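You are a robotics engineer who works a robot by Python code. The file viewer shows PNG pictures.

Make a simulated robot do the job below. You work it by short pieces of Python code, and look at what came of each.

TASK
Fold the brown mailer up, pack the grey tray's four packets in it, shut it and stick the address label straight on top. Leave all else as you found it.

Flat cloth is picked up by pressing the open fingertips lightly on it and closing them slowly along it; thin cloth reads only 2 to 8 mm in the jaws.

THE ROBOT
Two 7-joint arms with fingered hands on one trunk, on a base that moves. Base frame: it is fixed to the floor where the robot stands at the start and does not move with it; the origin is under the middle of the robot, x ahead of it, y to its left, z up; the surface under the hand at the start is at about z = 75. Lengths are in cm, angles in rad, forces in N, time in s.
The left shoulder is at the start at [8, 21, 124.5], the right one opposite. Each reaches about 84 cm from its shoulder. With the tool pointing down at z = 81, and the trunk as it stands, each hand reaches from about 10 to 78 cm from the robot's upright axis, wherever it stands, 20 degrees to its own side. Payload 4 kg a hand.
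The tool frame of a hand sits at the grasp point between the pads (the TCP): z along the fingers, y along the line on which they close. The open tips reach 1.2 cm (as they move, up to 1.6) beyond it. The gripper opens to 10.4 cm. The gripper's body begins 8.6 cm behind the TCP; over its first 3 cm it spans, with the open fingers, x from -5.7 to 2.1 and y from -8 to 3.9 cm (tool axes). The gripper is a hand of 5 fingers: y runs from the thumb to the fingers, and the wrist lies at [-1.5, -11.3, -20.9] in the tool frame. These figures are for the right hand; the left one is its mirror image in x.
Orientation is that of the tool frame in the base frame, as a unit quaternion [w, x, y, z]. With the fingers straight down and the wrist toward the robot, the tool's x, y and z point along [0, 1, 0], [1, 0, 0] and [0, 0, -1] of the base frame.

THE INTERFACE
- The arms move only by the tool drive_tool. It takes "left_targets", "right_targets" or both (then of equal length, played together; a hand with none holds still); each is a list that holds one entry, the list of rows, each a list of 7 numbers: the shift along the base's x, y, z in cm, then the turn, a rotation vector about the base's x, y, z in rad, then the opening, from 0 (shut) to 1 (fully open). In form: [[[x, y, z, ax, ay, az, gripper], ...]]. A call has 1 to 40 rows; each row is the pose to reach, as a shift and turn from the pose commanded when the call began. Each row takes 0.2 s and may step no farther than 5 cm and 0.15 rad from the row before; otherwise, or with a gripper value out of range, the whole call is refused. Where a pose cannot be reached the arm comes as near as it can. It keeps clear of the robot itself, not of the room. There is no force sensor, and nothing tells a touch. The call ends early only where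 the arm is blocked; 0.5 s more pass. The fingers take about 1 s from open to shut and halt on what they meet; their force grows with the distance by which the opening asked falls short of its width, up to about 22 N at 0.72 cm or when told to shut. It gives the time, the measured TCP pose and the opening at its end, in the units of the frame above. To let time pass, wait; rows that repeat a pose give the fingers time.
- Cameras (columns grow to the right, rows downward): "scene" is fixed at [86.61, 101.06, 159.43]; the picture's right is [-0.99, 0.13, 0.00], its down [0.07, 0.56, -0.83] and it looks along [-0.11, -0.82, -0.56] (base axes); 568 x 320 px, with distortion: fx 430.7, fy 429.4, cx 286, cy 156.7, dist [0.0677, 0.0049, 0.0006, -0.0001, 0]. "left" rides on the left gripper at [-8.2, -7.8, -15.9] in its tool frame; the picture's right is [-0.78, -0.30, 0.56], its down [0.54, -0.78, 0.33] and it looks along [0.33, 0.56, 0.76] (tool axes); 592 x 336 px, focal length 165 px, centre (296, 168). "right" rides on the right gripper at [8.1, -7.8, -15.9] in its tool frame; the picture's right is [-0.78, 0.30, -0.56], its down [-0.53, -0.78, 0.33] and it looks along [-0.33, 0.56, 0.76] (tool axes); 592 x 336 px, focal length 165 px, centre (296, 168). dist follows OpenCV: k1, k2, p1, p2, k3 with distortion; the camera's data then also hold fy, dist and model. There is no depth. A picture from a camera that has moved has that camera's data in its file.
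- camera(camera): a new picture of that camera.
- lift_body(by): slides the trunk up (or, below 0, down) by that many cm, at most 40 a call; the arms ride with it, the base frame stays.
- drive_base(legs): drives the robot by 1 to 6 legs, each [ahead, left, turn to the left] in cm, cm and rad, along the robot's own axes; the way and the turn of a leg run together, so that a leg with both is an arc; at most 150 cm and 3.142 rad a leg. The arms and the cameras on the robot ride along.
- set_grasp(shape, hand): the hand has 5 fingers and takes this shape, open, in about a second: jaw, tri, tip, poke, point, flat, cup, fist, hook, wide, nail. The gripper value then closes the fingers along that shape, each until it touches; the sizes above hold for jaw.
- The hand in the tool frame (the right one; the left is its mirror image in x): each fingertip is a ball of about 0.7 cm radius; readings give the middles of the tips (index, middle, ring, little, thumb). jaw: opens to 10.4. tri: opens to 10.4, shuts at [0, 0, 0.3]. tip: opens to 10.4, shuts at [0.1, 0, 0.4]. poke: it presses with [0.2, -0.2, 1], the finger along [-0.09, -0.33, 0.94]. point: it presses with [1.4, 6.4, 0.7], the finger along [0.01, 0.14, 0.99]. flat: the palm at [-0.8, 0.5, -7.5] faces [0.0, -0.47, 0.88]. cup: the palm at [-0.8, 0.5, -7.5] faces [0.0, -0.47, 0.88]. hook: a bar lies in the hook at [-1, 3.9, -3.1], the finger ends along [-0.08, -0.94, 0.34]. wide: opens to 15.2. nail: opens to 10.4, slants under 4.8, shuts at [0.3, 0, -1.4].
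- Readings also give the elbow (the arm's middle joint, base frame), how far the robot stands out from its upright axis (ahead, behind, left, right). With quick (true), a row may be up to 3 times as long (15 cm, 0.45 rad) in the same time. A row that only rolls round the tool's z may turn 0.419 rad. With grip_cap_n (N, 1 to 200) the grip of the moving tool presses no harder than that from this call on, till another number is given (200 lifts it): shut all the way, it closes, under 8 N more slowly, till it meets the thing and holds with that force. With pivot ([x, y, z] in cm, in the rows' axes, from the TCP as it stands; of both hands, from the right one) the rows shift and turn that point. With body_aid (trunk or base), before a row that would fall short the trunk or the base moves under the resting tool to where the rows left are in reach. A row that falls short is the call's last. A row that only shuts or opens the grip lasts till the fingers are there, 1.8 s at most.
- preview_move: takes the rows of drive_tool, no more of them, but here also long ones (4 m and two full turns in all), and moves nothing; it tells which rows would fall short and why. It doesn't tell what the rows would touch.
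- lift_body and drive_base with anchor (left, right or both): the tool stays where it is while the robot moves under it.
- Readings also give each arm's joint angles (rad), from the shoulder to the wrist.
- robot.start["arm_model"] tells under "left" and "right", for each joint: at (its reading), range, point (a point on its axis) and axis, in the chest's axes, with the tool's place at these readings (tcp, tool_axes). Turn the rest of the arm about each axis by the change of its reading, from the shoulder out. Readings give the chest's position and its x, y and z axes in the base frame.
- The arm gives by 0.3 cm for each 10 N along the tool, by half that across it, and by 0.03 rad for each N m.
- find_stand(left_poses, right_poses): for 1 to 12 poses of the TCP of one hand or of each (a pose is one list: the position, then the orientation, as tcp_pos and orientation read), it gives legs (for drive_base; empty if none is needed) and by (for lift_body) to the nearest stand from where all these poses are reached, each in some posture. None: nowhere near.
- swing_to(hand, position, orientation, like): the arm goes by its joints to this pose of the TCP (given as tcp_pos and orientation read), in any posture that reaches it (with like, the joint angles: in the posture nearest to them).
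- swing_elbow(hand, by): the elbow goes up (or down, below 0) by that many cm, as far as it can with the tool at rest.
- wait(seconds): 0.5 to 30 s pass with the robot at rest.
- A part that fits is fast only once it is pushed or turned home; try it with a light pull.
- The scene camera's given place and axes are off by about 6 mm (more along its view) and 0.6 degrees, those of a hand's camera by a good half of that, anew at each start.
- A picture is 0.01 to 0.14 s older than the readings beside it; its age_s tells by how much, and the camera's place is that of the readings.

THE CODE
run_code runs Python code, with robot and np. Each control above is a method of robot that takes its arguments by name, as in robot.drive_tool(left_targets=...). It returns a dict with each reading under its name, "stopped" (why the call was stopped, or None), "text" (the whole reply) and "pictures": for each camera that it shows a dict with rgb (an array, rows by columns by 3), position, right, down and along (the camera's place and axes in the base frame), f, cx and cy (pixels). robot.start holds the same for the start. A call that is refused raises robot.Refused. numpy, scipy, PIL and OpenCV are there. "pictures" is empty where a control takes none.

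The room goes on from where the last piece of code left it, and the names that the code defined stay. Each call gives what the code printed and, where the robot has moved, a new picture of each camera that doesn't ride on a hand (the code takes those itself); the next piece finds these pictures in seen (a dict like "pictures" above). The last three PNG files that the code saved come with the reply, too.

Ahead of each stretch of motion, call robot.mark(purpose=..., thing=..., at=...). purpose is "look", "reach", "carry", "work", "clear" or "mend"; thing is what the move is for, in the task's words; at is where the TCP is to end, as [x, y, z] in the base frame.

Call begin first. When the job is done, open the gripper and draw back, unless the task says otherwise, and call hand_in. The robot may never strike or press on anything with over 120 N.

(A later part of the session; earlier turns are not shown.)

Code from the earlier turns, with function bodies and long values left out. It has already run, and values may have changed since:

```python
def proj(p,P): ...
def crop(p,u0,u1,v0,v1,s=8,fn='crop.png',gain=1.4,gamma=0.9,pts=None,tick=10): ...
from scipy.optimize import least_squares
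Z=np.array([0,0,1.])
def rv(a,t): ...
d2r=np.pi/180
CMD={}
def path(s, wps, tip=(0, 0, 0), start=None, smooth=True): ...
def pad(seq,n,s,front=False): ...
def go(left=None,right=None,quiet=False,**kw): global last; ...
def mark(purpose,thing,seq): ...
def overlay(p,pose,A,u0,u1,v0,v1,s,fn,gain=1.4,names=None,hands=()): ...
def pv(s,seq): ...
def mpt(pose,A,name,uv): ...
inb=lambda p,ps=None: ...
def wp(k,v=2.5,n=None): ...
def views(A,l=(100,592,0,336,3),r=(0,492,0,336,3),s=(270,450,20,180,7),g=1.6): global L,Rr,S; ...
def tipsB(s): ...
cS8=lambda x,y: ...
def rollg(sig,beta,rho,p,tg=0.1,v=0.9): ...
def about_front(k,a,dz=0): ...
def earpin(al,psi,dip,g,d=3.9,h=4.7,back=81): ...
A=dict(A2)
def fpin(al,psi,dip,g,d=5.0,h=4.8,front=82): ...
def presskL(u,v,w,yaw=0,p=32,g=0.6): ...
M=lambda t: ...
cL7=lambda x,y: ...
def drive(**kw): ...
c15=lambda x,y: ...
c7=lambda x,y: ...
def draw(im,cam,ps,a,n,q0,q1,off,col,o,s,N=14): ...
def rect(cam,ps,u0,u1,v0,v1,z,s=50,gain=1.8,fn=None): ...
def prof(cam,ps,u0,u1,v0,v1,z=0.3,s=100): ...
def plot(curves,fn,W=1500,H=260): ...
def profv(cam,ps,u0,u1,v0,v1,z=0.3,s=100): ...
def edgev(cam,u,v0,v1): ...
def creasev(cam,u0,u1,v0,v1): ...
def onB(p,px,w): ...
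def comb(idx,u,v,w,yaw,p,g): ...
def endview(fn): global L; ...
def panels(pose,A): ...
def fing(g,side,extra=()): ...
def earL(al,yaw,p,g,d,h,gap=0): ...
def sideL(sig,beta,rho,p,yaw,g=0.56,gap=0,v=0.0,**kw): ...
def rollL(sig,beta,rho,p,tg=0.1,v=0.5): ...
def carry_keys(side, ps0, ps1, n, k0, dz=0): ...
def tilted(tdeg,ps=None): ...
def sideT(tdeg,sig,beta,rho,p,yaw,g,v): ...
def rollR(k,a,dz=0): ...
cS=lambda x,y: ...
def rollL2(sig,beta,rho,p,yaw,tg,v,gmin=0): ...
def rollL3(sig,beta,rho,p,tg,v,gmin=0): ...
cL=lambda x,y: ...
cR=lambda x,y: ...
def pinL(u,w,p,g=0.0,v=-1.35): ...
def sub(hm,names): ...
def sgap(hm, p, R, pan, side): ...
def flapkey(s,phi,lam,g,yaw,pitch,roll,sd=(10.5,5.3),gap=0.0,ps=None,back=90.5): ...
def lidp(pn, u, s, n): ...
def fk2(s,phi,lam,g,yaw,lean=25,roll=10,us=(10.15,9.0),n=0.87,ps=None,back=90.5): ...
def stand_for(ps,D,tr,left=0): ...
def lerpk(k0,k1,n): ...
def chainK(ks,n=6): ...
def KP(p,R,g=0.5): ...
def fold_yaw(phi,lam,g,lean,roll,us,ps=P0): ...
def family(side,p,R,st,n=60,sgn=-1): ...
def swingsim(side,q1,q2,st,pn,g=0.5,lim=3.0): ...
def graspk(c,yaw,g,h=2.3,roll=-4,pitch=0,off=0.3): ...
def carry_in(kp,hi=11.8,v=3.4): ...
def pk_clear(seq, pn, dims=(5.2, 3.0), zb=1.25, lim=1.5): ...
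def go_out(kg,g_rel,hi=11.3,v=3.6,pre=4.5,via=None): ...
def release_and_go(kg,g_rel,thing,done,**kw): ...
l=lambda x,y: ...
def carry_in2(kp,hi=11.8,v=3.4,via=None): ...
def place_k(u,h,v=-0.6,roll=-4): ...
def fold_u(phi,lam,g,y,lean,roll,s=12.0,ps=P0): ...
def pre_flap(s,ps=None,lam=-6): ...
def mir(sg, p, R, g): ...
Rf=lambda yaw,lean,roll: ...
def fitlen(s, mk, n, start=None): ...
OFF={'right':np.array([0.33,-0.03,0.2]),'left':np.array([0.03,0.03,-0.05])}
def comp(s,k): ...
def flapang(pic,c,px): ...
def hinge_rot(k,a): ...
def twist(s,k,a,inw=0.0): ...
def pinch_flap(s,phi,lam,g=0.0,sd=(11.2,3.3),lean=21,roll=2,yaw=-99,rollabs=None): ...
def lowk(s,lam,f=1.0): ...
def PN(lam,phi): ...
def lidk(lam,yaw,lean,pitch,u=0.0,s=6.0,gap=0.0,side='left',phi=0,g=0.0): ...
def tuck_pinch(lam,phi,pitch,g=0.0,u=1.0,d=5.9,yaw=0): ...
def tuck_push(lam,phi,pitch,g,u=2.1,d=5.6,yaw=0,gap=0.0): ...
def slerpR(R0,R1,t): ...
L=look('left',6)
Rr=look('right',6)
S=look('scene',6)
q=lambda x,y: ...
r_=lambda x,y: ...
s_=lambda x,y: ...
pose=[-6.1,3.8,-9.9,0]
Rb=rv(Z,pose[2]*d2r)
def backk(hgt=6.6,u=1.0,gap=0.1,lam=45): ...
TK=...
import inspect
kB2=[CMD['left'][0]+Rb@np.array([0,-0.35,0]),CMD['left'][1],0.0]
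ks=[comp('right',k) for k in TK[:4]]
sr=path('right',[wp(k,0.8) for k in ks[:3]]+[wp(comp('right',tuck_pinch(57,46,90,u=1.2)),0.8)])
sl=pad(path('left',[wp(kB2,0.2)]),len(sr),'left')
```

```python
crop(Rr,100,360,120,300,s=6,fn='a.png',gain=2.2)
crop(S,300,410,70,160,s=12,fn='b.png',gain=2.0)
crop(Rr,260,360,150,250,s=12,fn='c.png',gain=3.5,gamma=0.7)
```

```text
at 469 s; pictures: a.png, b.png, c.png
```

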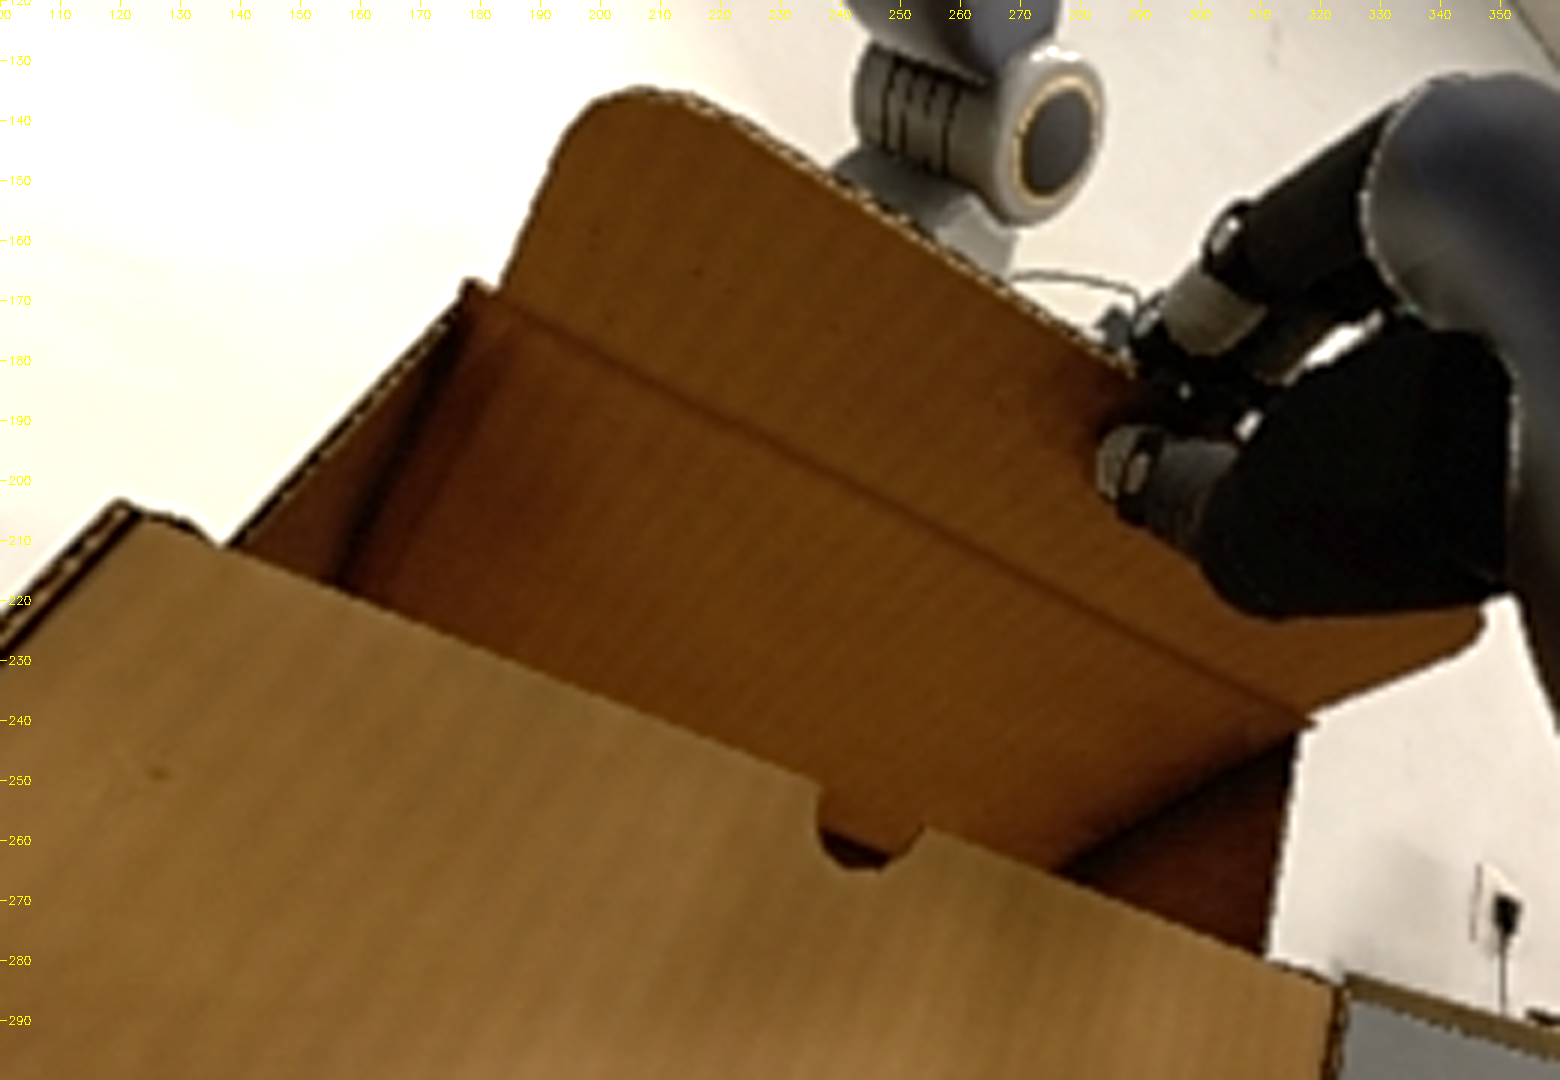

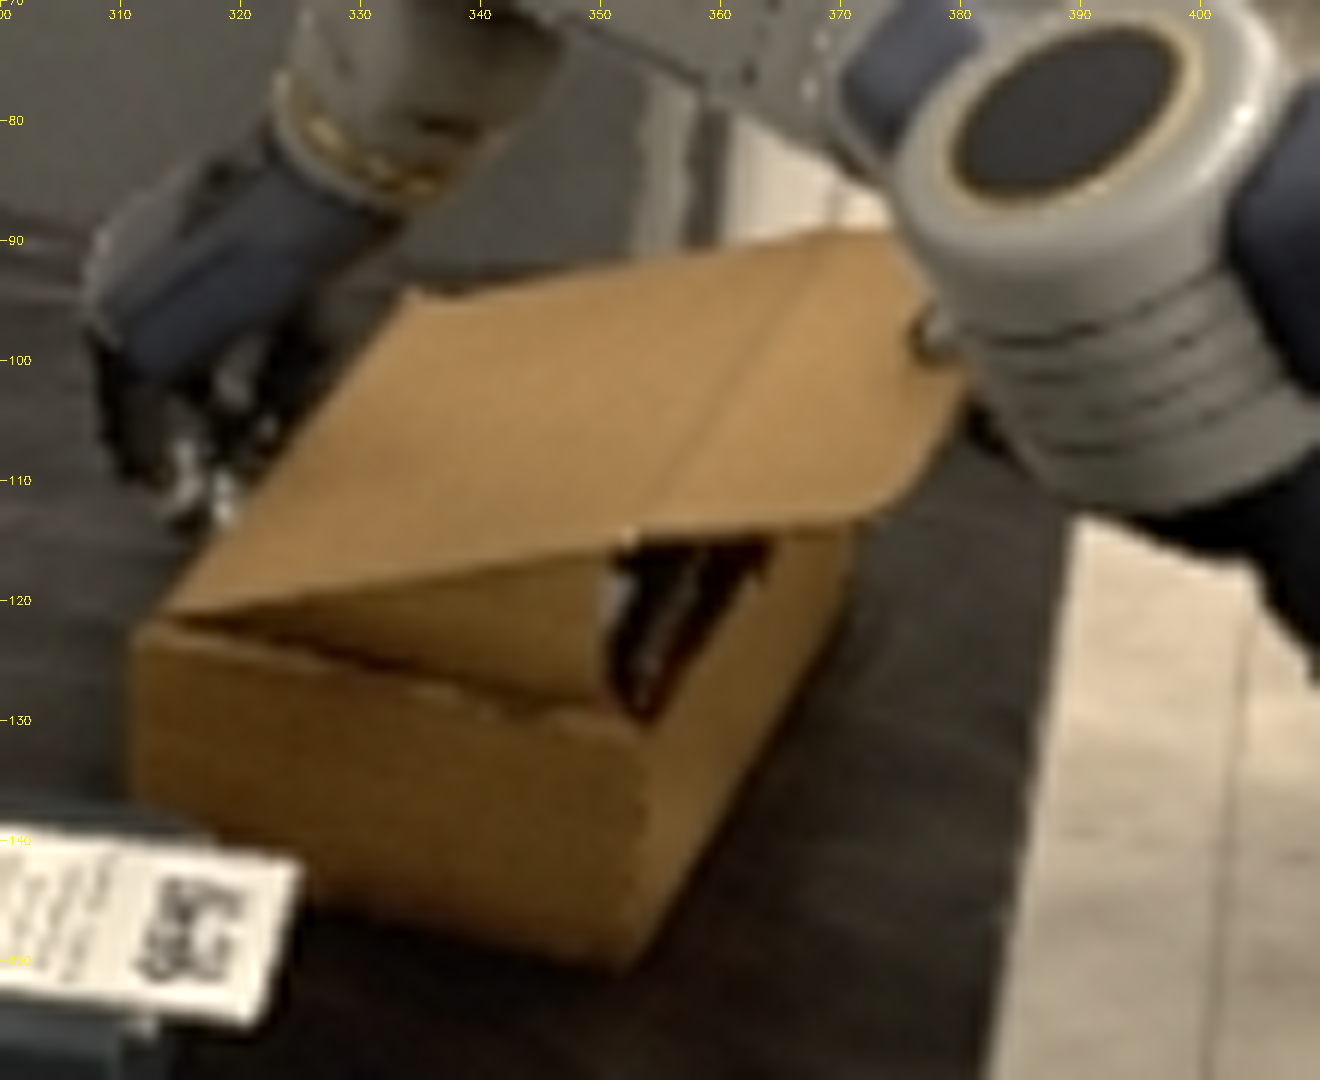

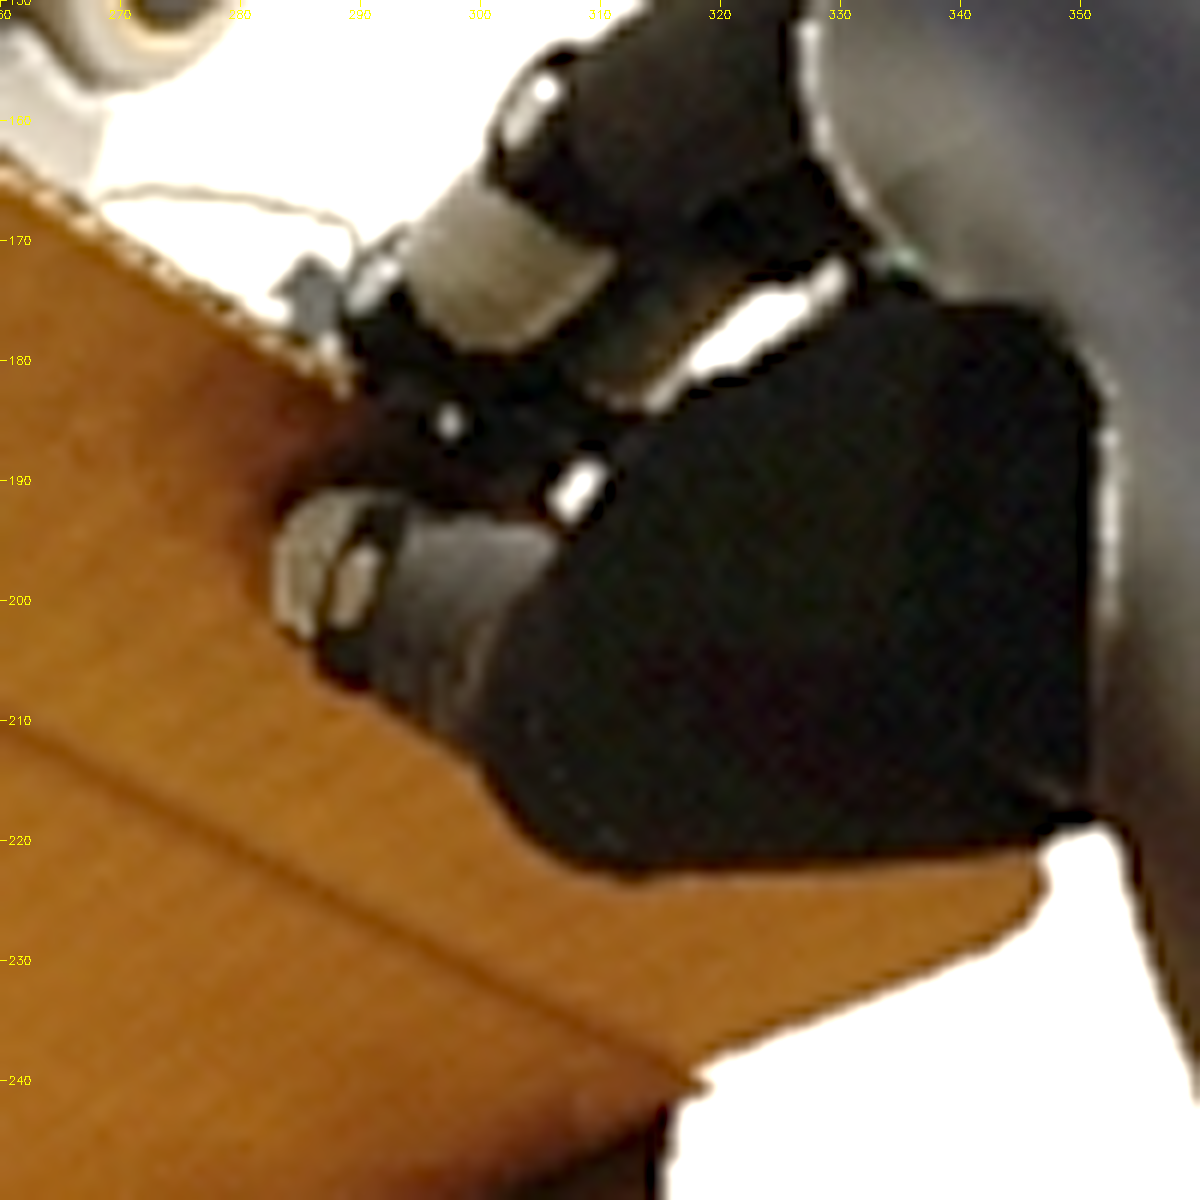

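```python
def fitl(obs,lines,pose,A,free,fp=(0,1,2),w=None):
    # lines: (picture,panel,xyA,xyB,pixel on that line)
    def un(x):
        p=list(pose)
        for i,k in enumerate(fp):p[k]=x[i]
        return p,{**A,**dict(zip(free,x[len(fp):]))}
    def rs(x):
        p,a=un(x);r=[proj(c,mpt(p,a,n,q))-np.array(px) for c,n,q,px in obs]
        for c,n,q1,q2,px in lines:
            a1=proj(c,mpt(p,a,n,q1));a2=proj(c,mpt(p,a,n,q2));e=(a2-a1)/np.linalg.norm(a2-a1);d=np.array(px)-a1
            r.append([e[0]*d[1]-e[1]*d[0]])
        return np.concatenate(r)
    s=least_squares(rs,[pose[k] for k in fp]+[A[k] for k in free]);p,a=un(s.x)
    print('pose',np.round(p,2),{k:round(a[k],1) for k in free},'res',s.fun.round(1));return p,a
obs=[(Rr,'lid',(-11.05,30.15),(178.5,167.5)),(Rr,'lid',(11.05,30.15),(318.5,240.5)),(Rr,'sL',(-19.8,-7.75),(119.5,204)),(Rr,'sR',(19.8,-7.75),(324,284)),
 (S,'lid',(-11.05,30.15),(352.3,114.8)),(S,'lid',(11.05,30.15),(368.8,89.3)),(S,'base',(-12.2,-7.7),(352,150.7)),(S,'sL',(-19.8,7.75),(311.3,122.7)),(S,'sR',(19.8,7.75),(334,94)),(L,'sR',(19.8,7.75),(410,174.5))]
lines=[(Rr,'tuck',(-9,37.55),(9,37.55),(230,145)),(Rr,'tuck',(-9,37.55),(9,37.55),(280,177)),(Rr,'tuck',(10.8,30.15),(10.6,36.3),(342,229.5)),(Rr,'tuck',(-10.8,30.15),(-10.6,36.3),(192.5,146)),(S,'tuck',(-10.8,30.15),(-10.6,36.3),(368,113.6)),(S,'tuck',(-9,37.55),(9,37.55),(379.5,105))]
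p1,a1=fitl(obs,lines,pose,A,['lid','tuck'])
p2,a2=fitl(obs,lines,list(pose)+[0,0],A,['lid','tuck'],fp=(0,1,2,4))
p3,a3=fitl(obs,lines,list(pose)+[0,0],A,['lid','tuck','back'],fp=(0,1,2,4))
```

```text
pose [-6.03  4.48 -9.03  0.  ] {'lid': np.float64(65.4), 'tuck': np.float64(8.7)} res [-0.1  0.5  0.3  0.7 -3.4  7.2 -0.2  6.8 -0.6 -0.9  0.5 -2.1  0.1  0.3
  0.2  0.1 -0.1  0.2 -1.  -0.1 -0.1  0.  -0.6  0.4  1.   1.2]
pose [-6.03  4.54 -9.    0.    0.37  0.  ] {'lid': np.float64(65.4), 'tuck': np.float64(8.5)} res [-0.1  0.3  0.4  0.7 -3.5  7.2 -0.2  6.8 -0.4 -0.9  0.6 -2.1  0.   0.3
  0.2 -0.1 -0.1 -0.  -0.9 -0.4 -0.   0.1 -0.8  0.5  0.9  1.1]
pose [-6.02  4.54 -9.1   0.    0.12  0.  ] {'lid': np.float64(64.7), 'tuck': np.float64(8.8), 'back': np.float64(91.2)} res [-0.1  0.3  0.6  0.6 -3.4  7.2 -0.3  6.7 -0.4 -0.9  0.7 -2.1 -0.1  0.3
  0.1 -0.  -0.1  0.1 -0.9 -0.4 -0.   0.2 -0.8  0.6  0.9  1. ]
at 469 s; pictures: none, as the robot has not moved
```

```python
p2,a2=fitl(obs,lines,list(pose)+[0,0],A,['lid','tuck'],fp=(0,1,2,3,4))
p3,a3=fitl(obs,lines,list(pose)+[0,0],A,['lid','tuck'],fp=(0,1,2,3,4,5))
overlay(Rr,p3,a3,0,400,100,336,4,'a.png',1.8);overlay(S,p3,a3,300,410,70,160,12,'b.png',1.8);overlay(L,p3,a3,200,500,140,336,5,'c.png',1.5)
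```

```text
pose [-6.14  4.31 -9.19  0.58 -1.33  0.  ] {'lid': np.float64(67.5), 'tuck': np.float64(8.4)} res [-0.8 -0.4  0.4  0.3  1.4  0.4  0.3  1.5 -0.4 -0.8  0.8 -2.   0.6 -0.8
  0.1 -0.4  0.  -0.2 -0.8 -0.   0.1  0.3 -0.5  1.7  0.8  0.9]
pose [-6.11  4.28 -9.08  0.59 -1.39 -0.17] {'lid': np.float64(67.6), 'tuck': np.float64(8.4)} res [-0.9 -0.2  0.4  0.1  1.4  0.7  0.5  1.2 -0.3 -0.7  0.8 -2.1  0.8 -0.8
  0.2 -0.2  0.  -0.3 -0.7 -0.1 -0.   0.3 -0.4  1.7  0.7  0.8]
at 469 s; pictures: a.png, b.png, c.png
```

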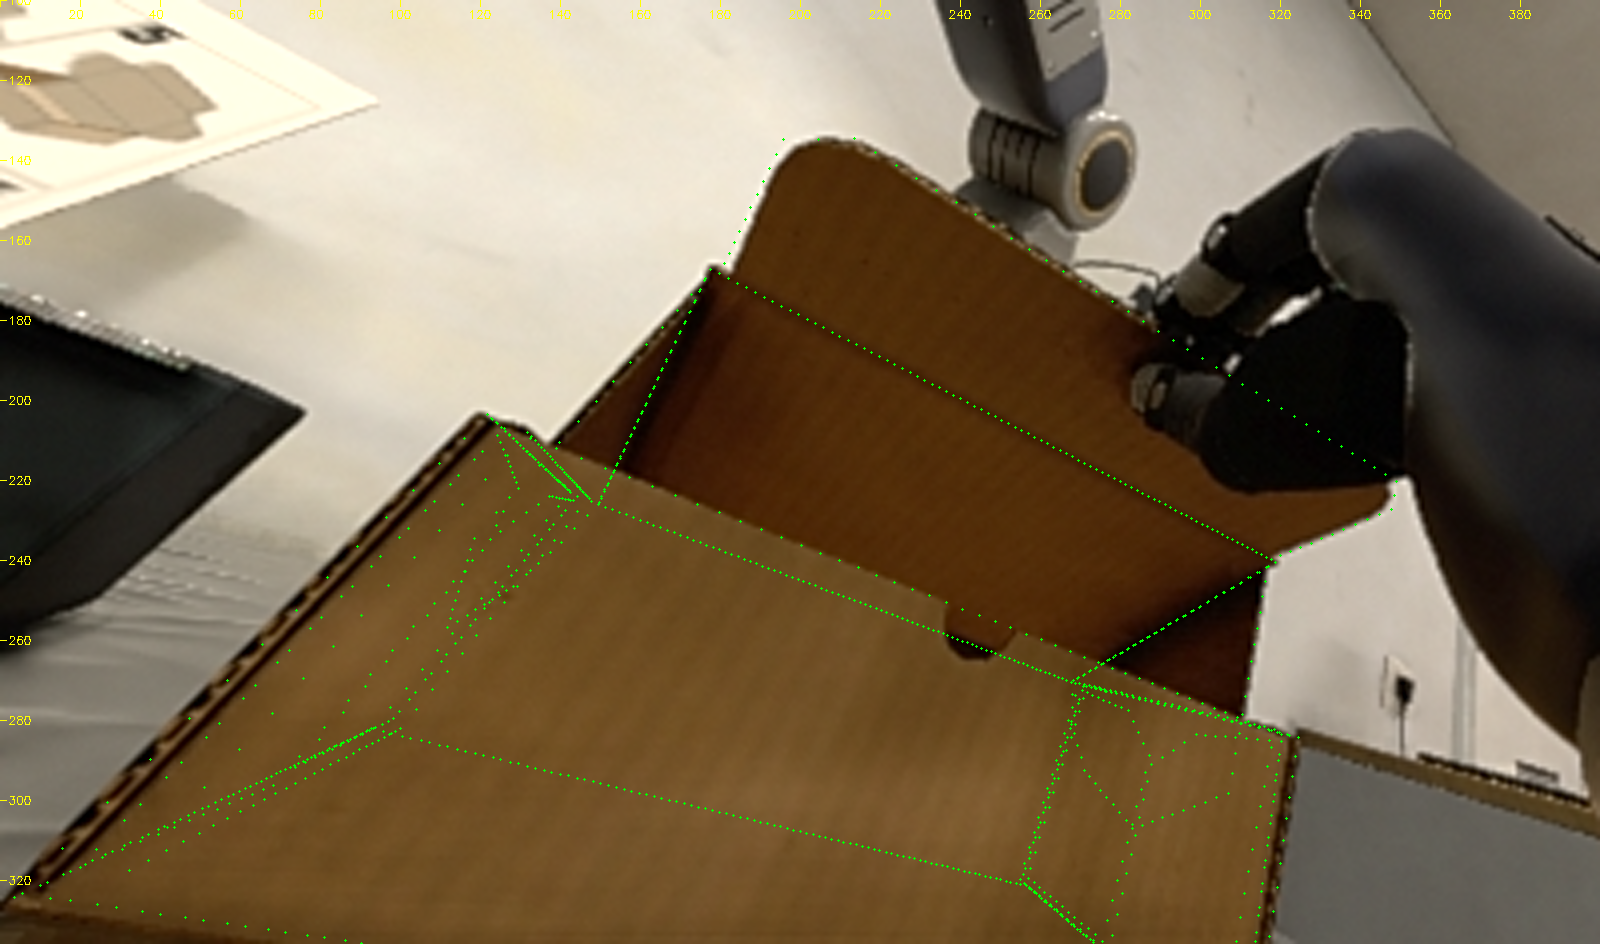

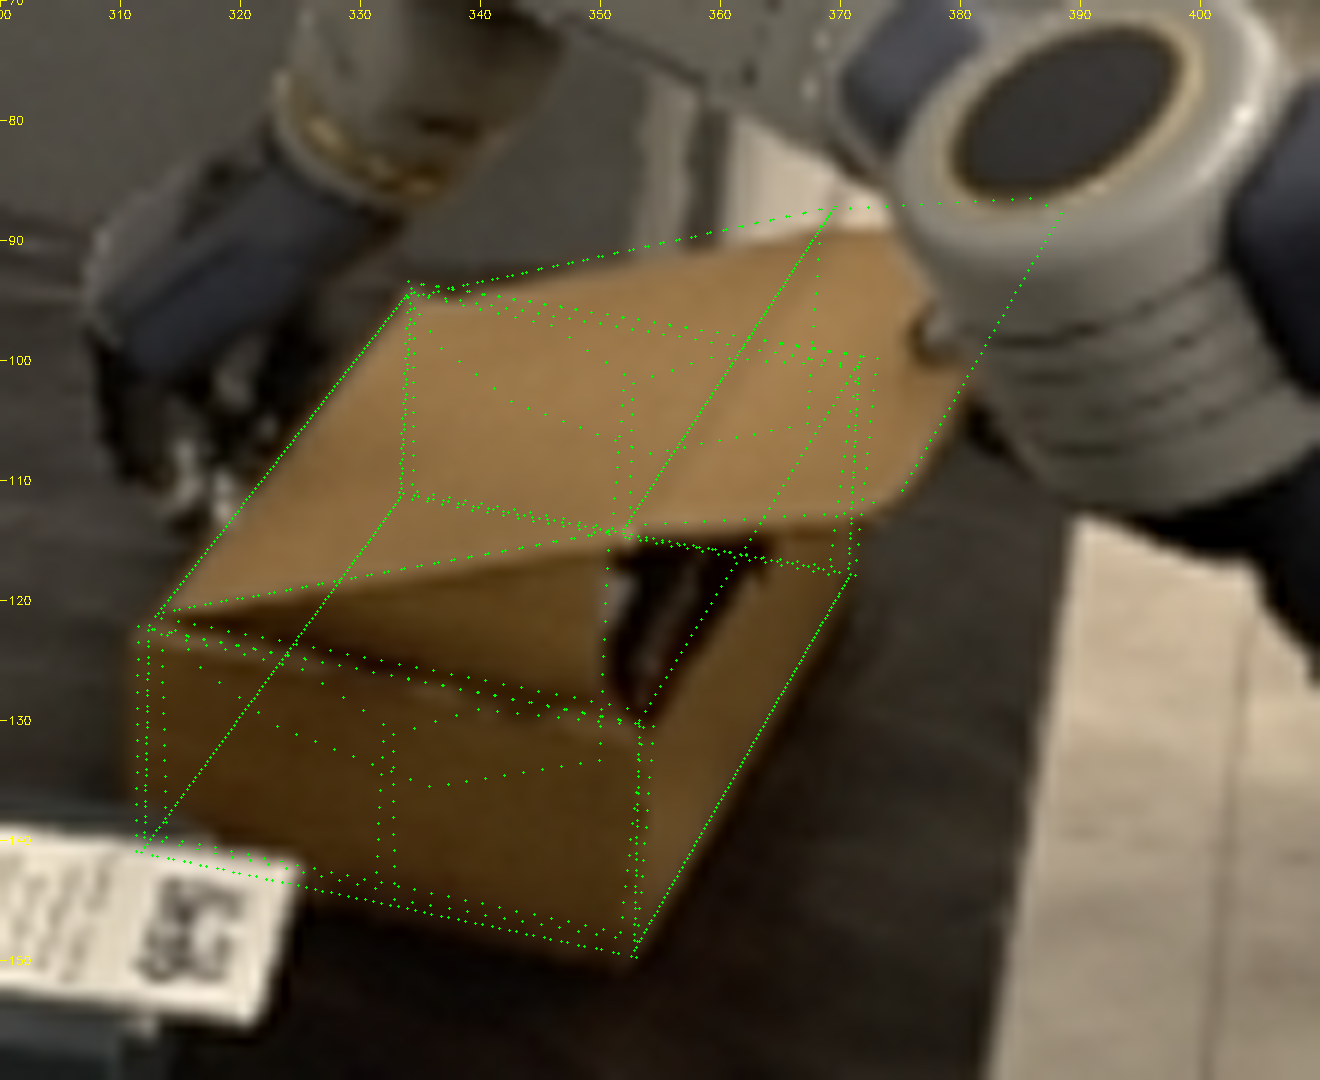

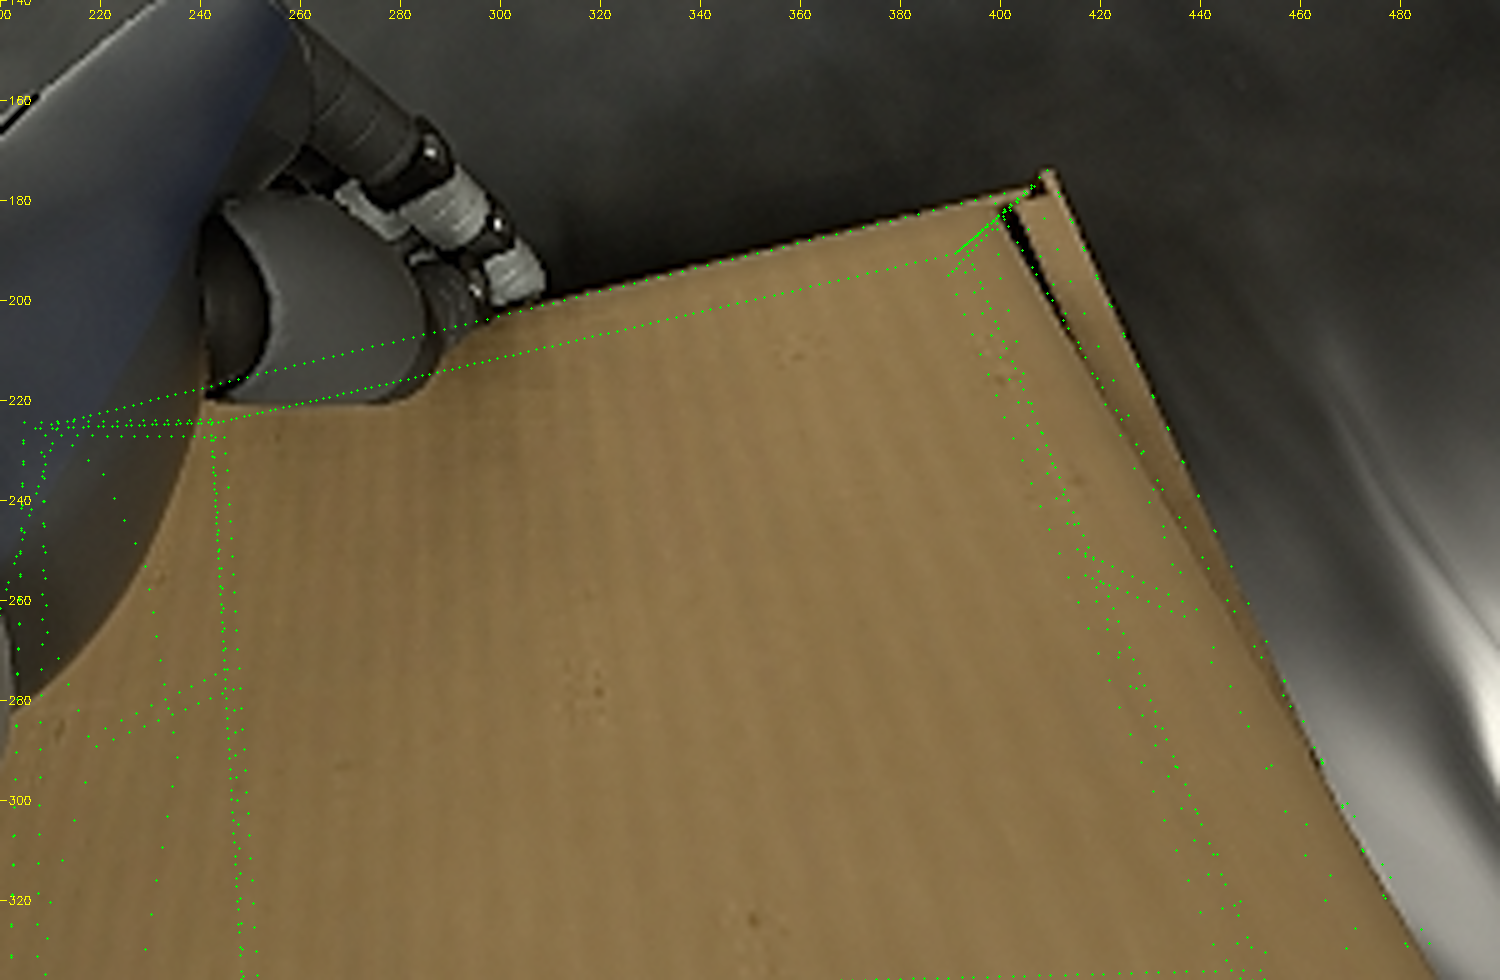

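```python
pose=[-6.03,4.25,-9.3,0];Rb=rv(Z,pose[2]*d2r)
print(inb(CMD['right'][0]+OFF['right']).round(2))
ks=[comp('right',tuck_pinch(l_,f_,90,u=1.1)) for l_,f_ in((55,51),(50,63))]
for k in ks: print(inb(k[0]+OFF['right']).round(2))
sr=path('right',[wp(k,0.5) for k in ks])
print(len(sr),pv('right',sr))
mark('work','tuck flap of the mailer',sr)
go(None,sr)
A['lid']=50;A['tuck']=63
views(A)
print(tipsB('right'));print(tipsB('left'))
```

```text
[  1.09 -11.44  14.62]
[  1.1  -10.61  14.75]
[ 1.1  -9.58 15.1 ]
4 every row is in reach
stopped: None t 469.9
left [-4.08 12.35  7.06] y [-0.04  0.98 -0.2 ] z [ 0.21 -0.19 -0.96] w 0.0 q [-0.04  1.15 -1.16  0.64  0.71 -1.06  1.12] elb [-34. -13.  32.]
right [-6.83 -5.84 15.36] y [ 0.01 -0.01  1.  ] z [0.17 0.99 0.01] w 0.12 q [ 0.58  0.51 -2.05  1.17 -1.81 -1.61  2.3 ] elb [ 13. -41.  19.]
left err [-0.44  0.35  0.18] 0.01 tips [[-0.49, 0.14, 0.28], [1.07, 0.98, 0.59], [2.79, 0.59, 0.01], [4.19, 0.7, -1.2], [0.3, 0.61, -0.09]]
right err [ 0.06 -0.33  0.43] 0.012 tips [[0.62, 1.02, 0.42], [-1.09, 1.21, 0.51], [-2.78, 1.18, -0.12], [-4.21, 1.1, -1.15], [0.02, -0.1, 0.21]]
[[  0.23  -9.67  16.39]
 [  1.95  -9.59  16.56]
 [  3.63 -10.22  16.51]
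 [  5.06 -11.26  16.41]
 [  0.82  -9.87  15.26]]
[[ 1.12  8.52  6.86]
 [-0.45  8.91  6.08]
 [-2.15  8.2   6.37]
 [-3.79  8.15  7.22]
 [ 0.19  8.84  6.96]]
at 470 s; pictures: scene, a.png, b.png, c.png
```

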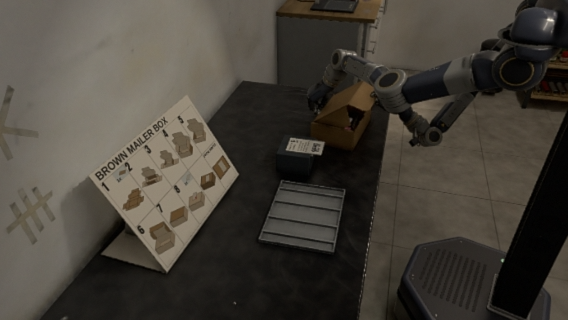

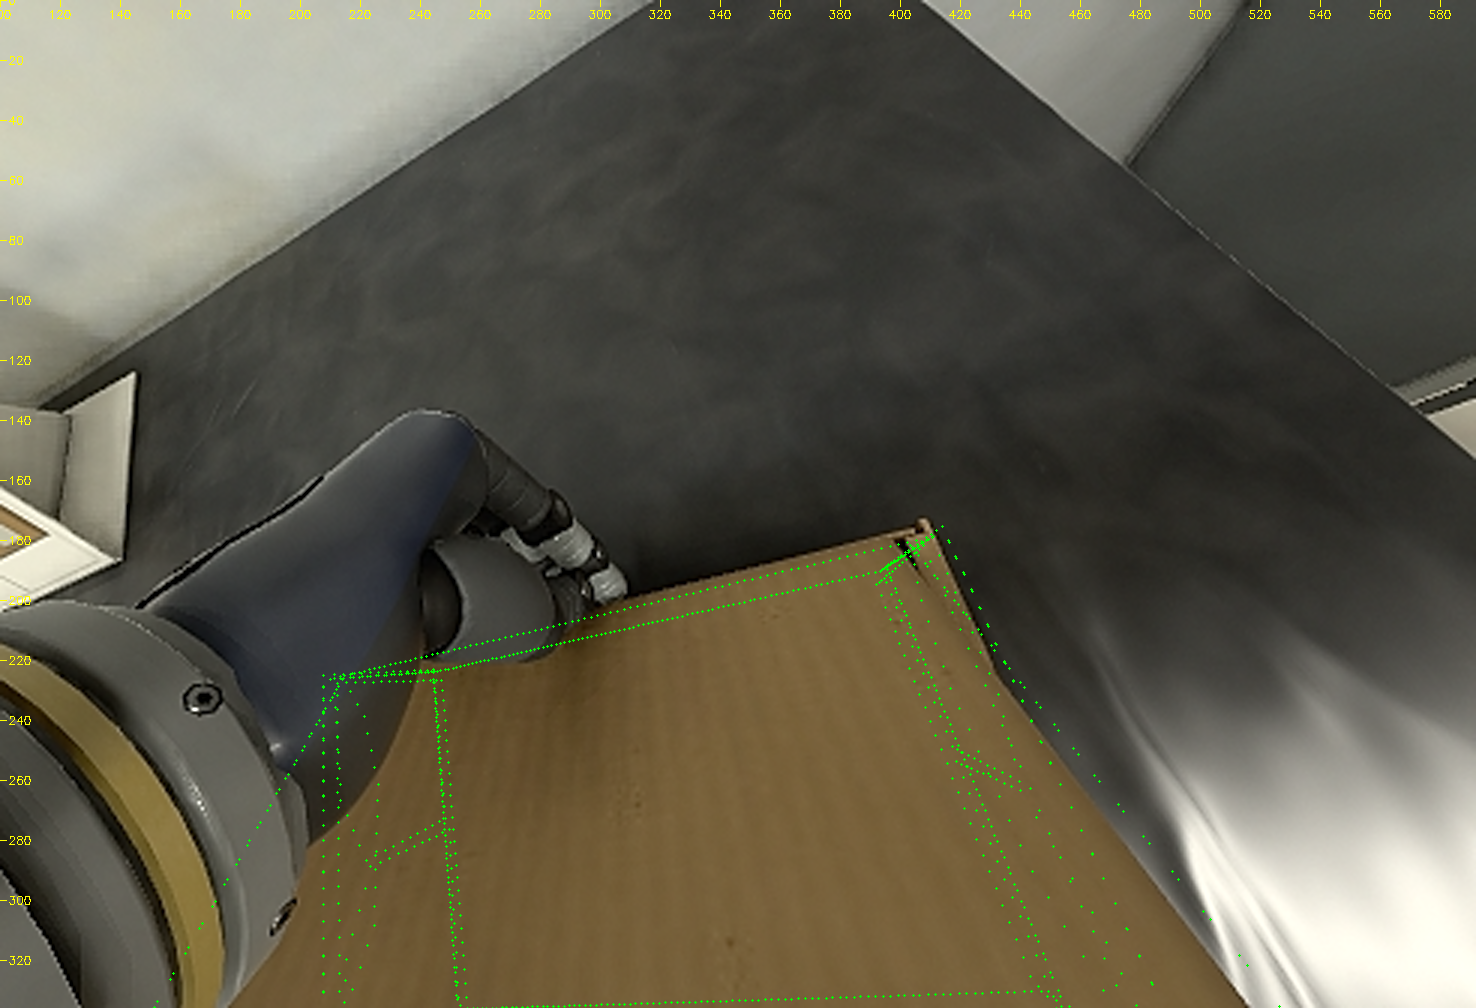

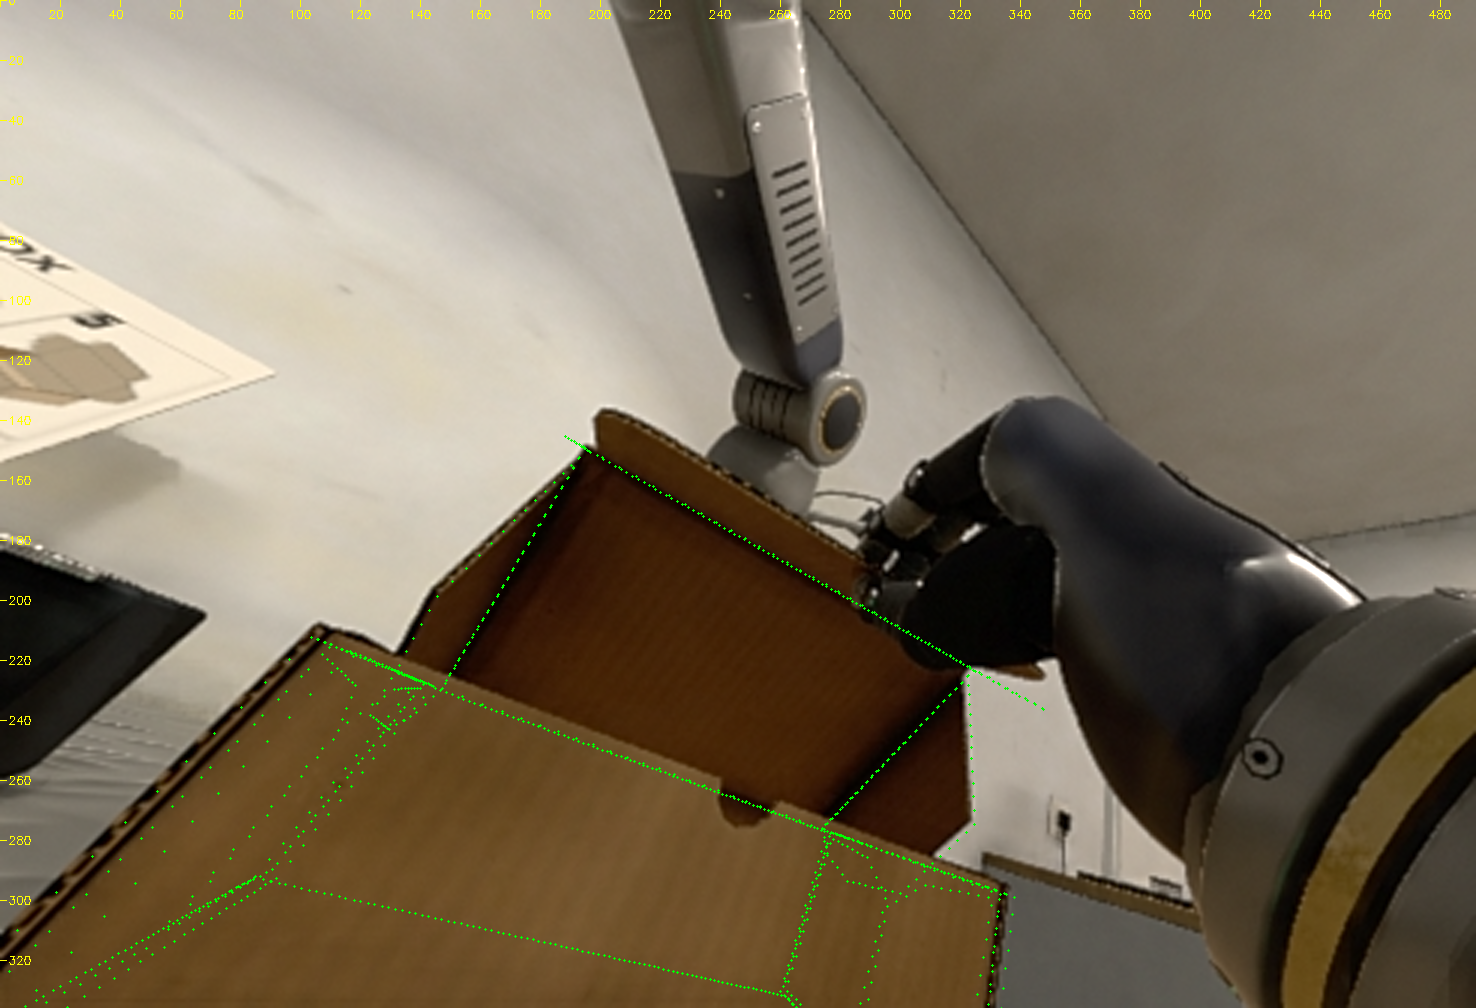

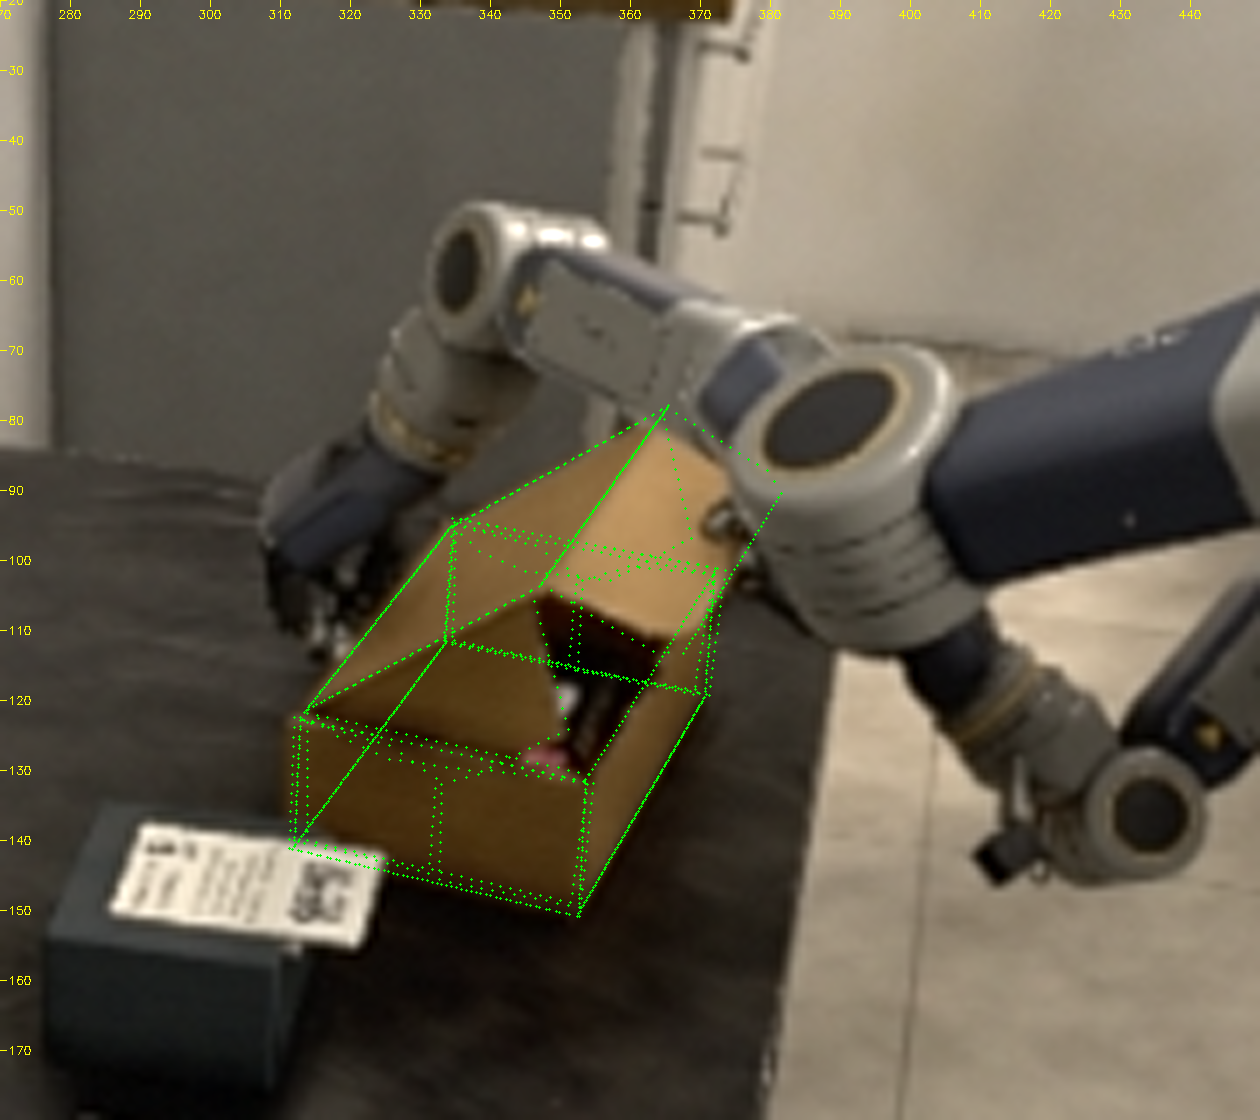

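```python
crop(Rr,90,360,120,320,s=5,fn='a.png',gain=2.2)
crop(S,300,410,70,160,s=12,fn='b.png',gain=2.0)
crop(L,380,440,160,220,s=10,fn='c.png',gain=1.5)
```

```text
at 470 s; pictures: a.png, b.png, c.png
```

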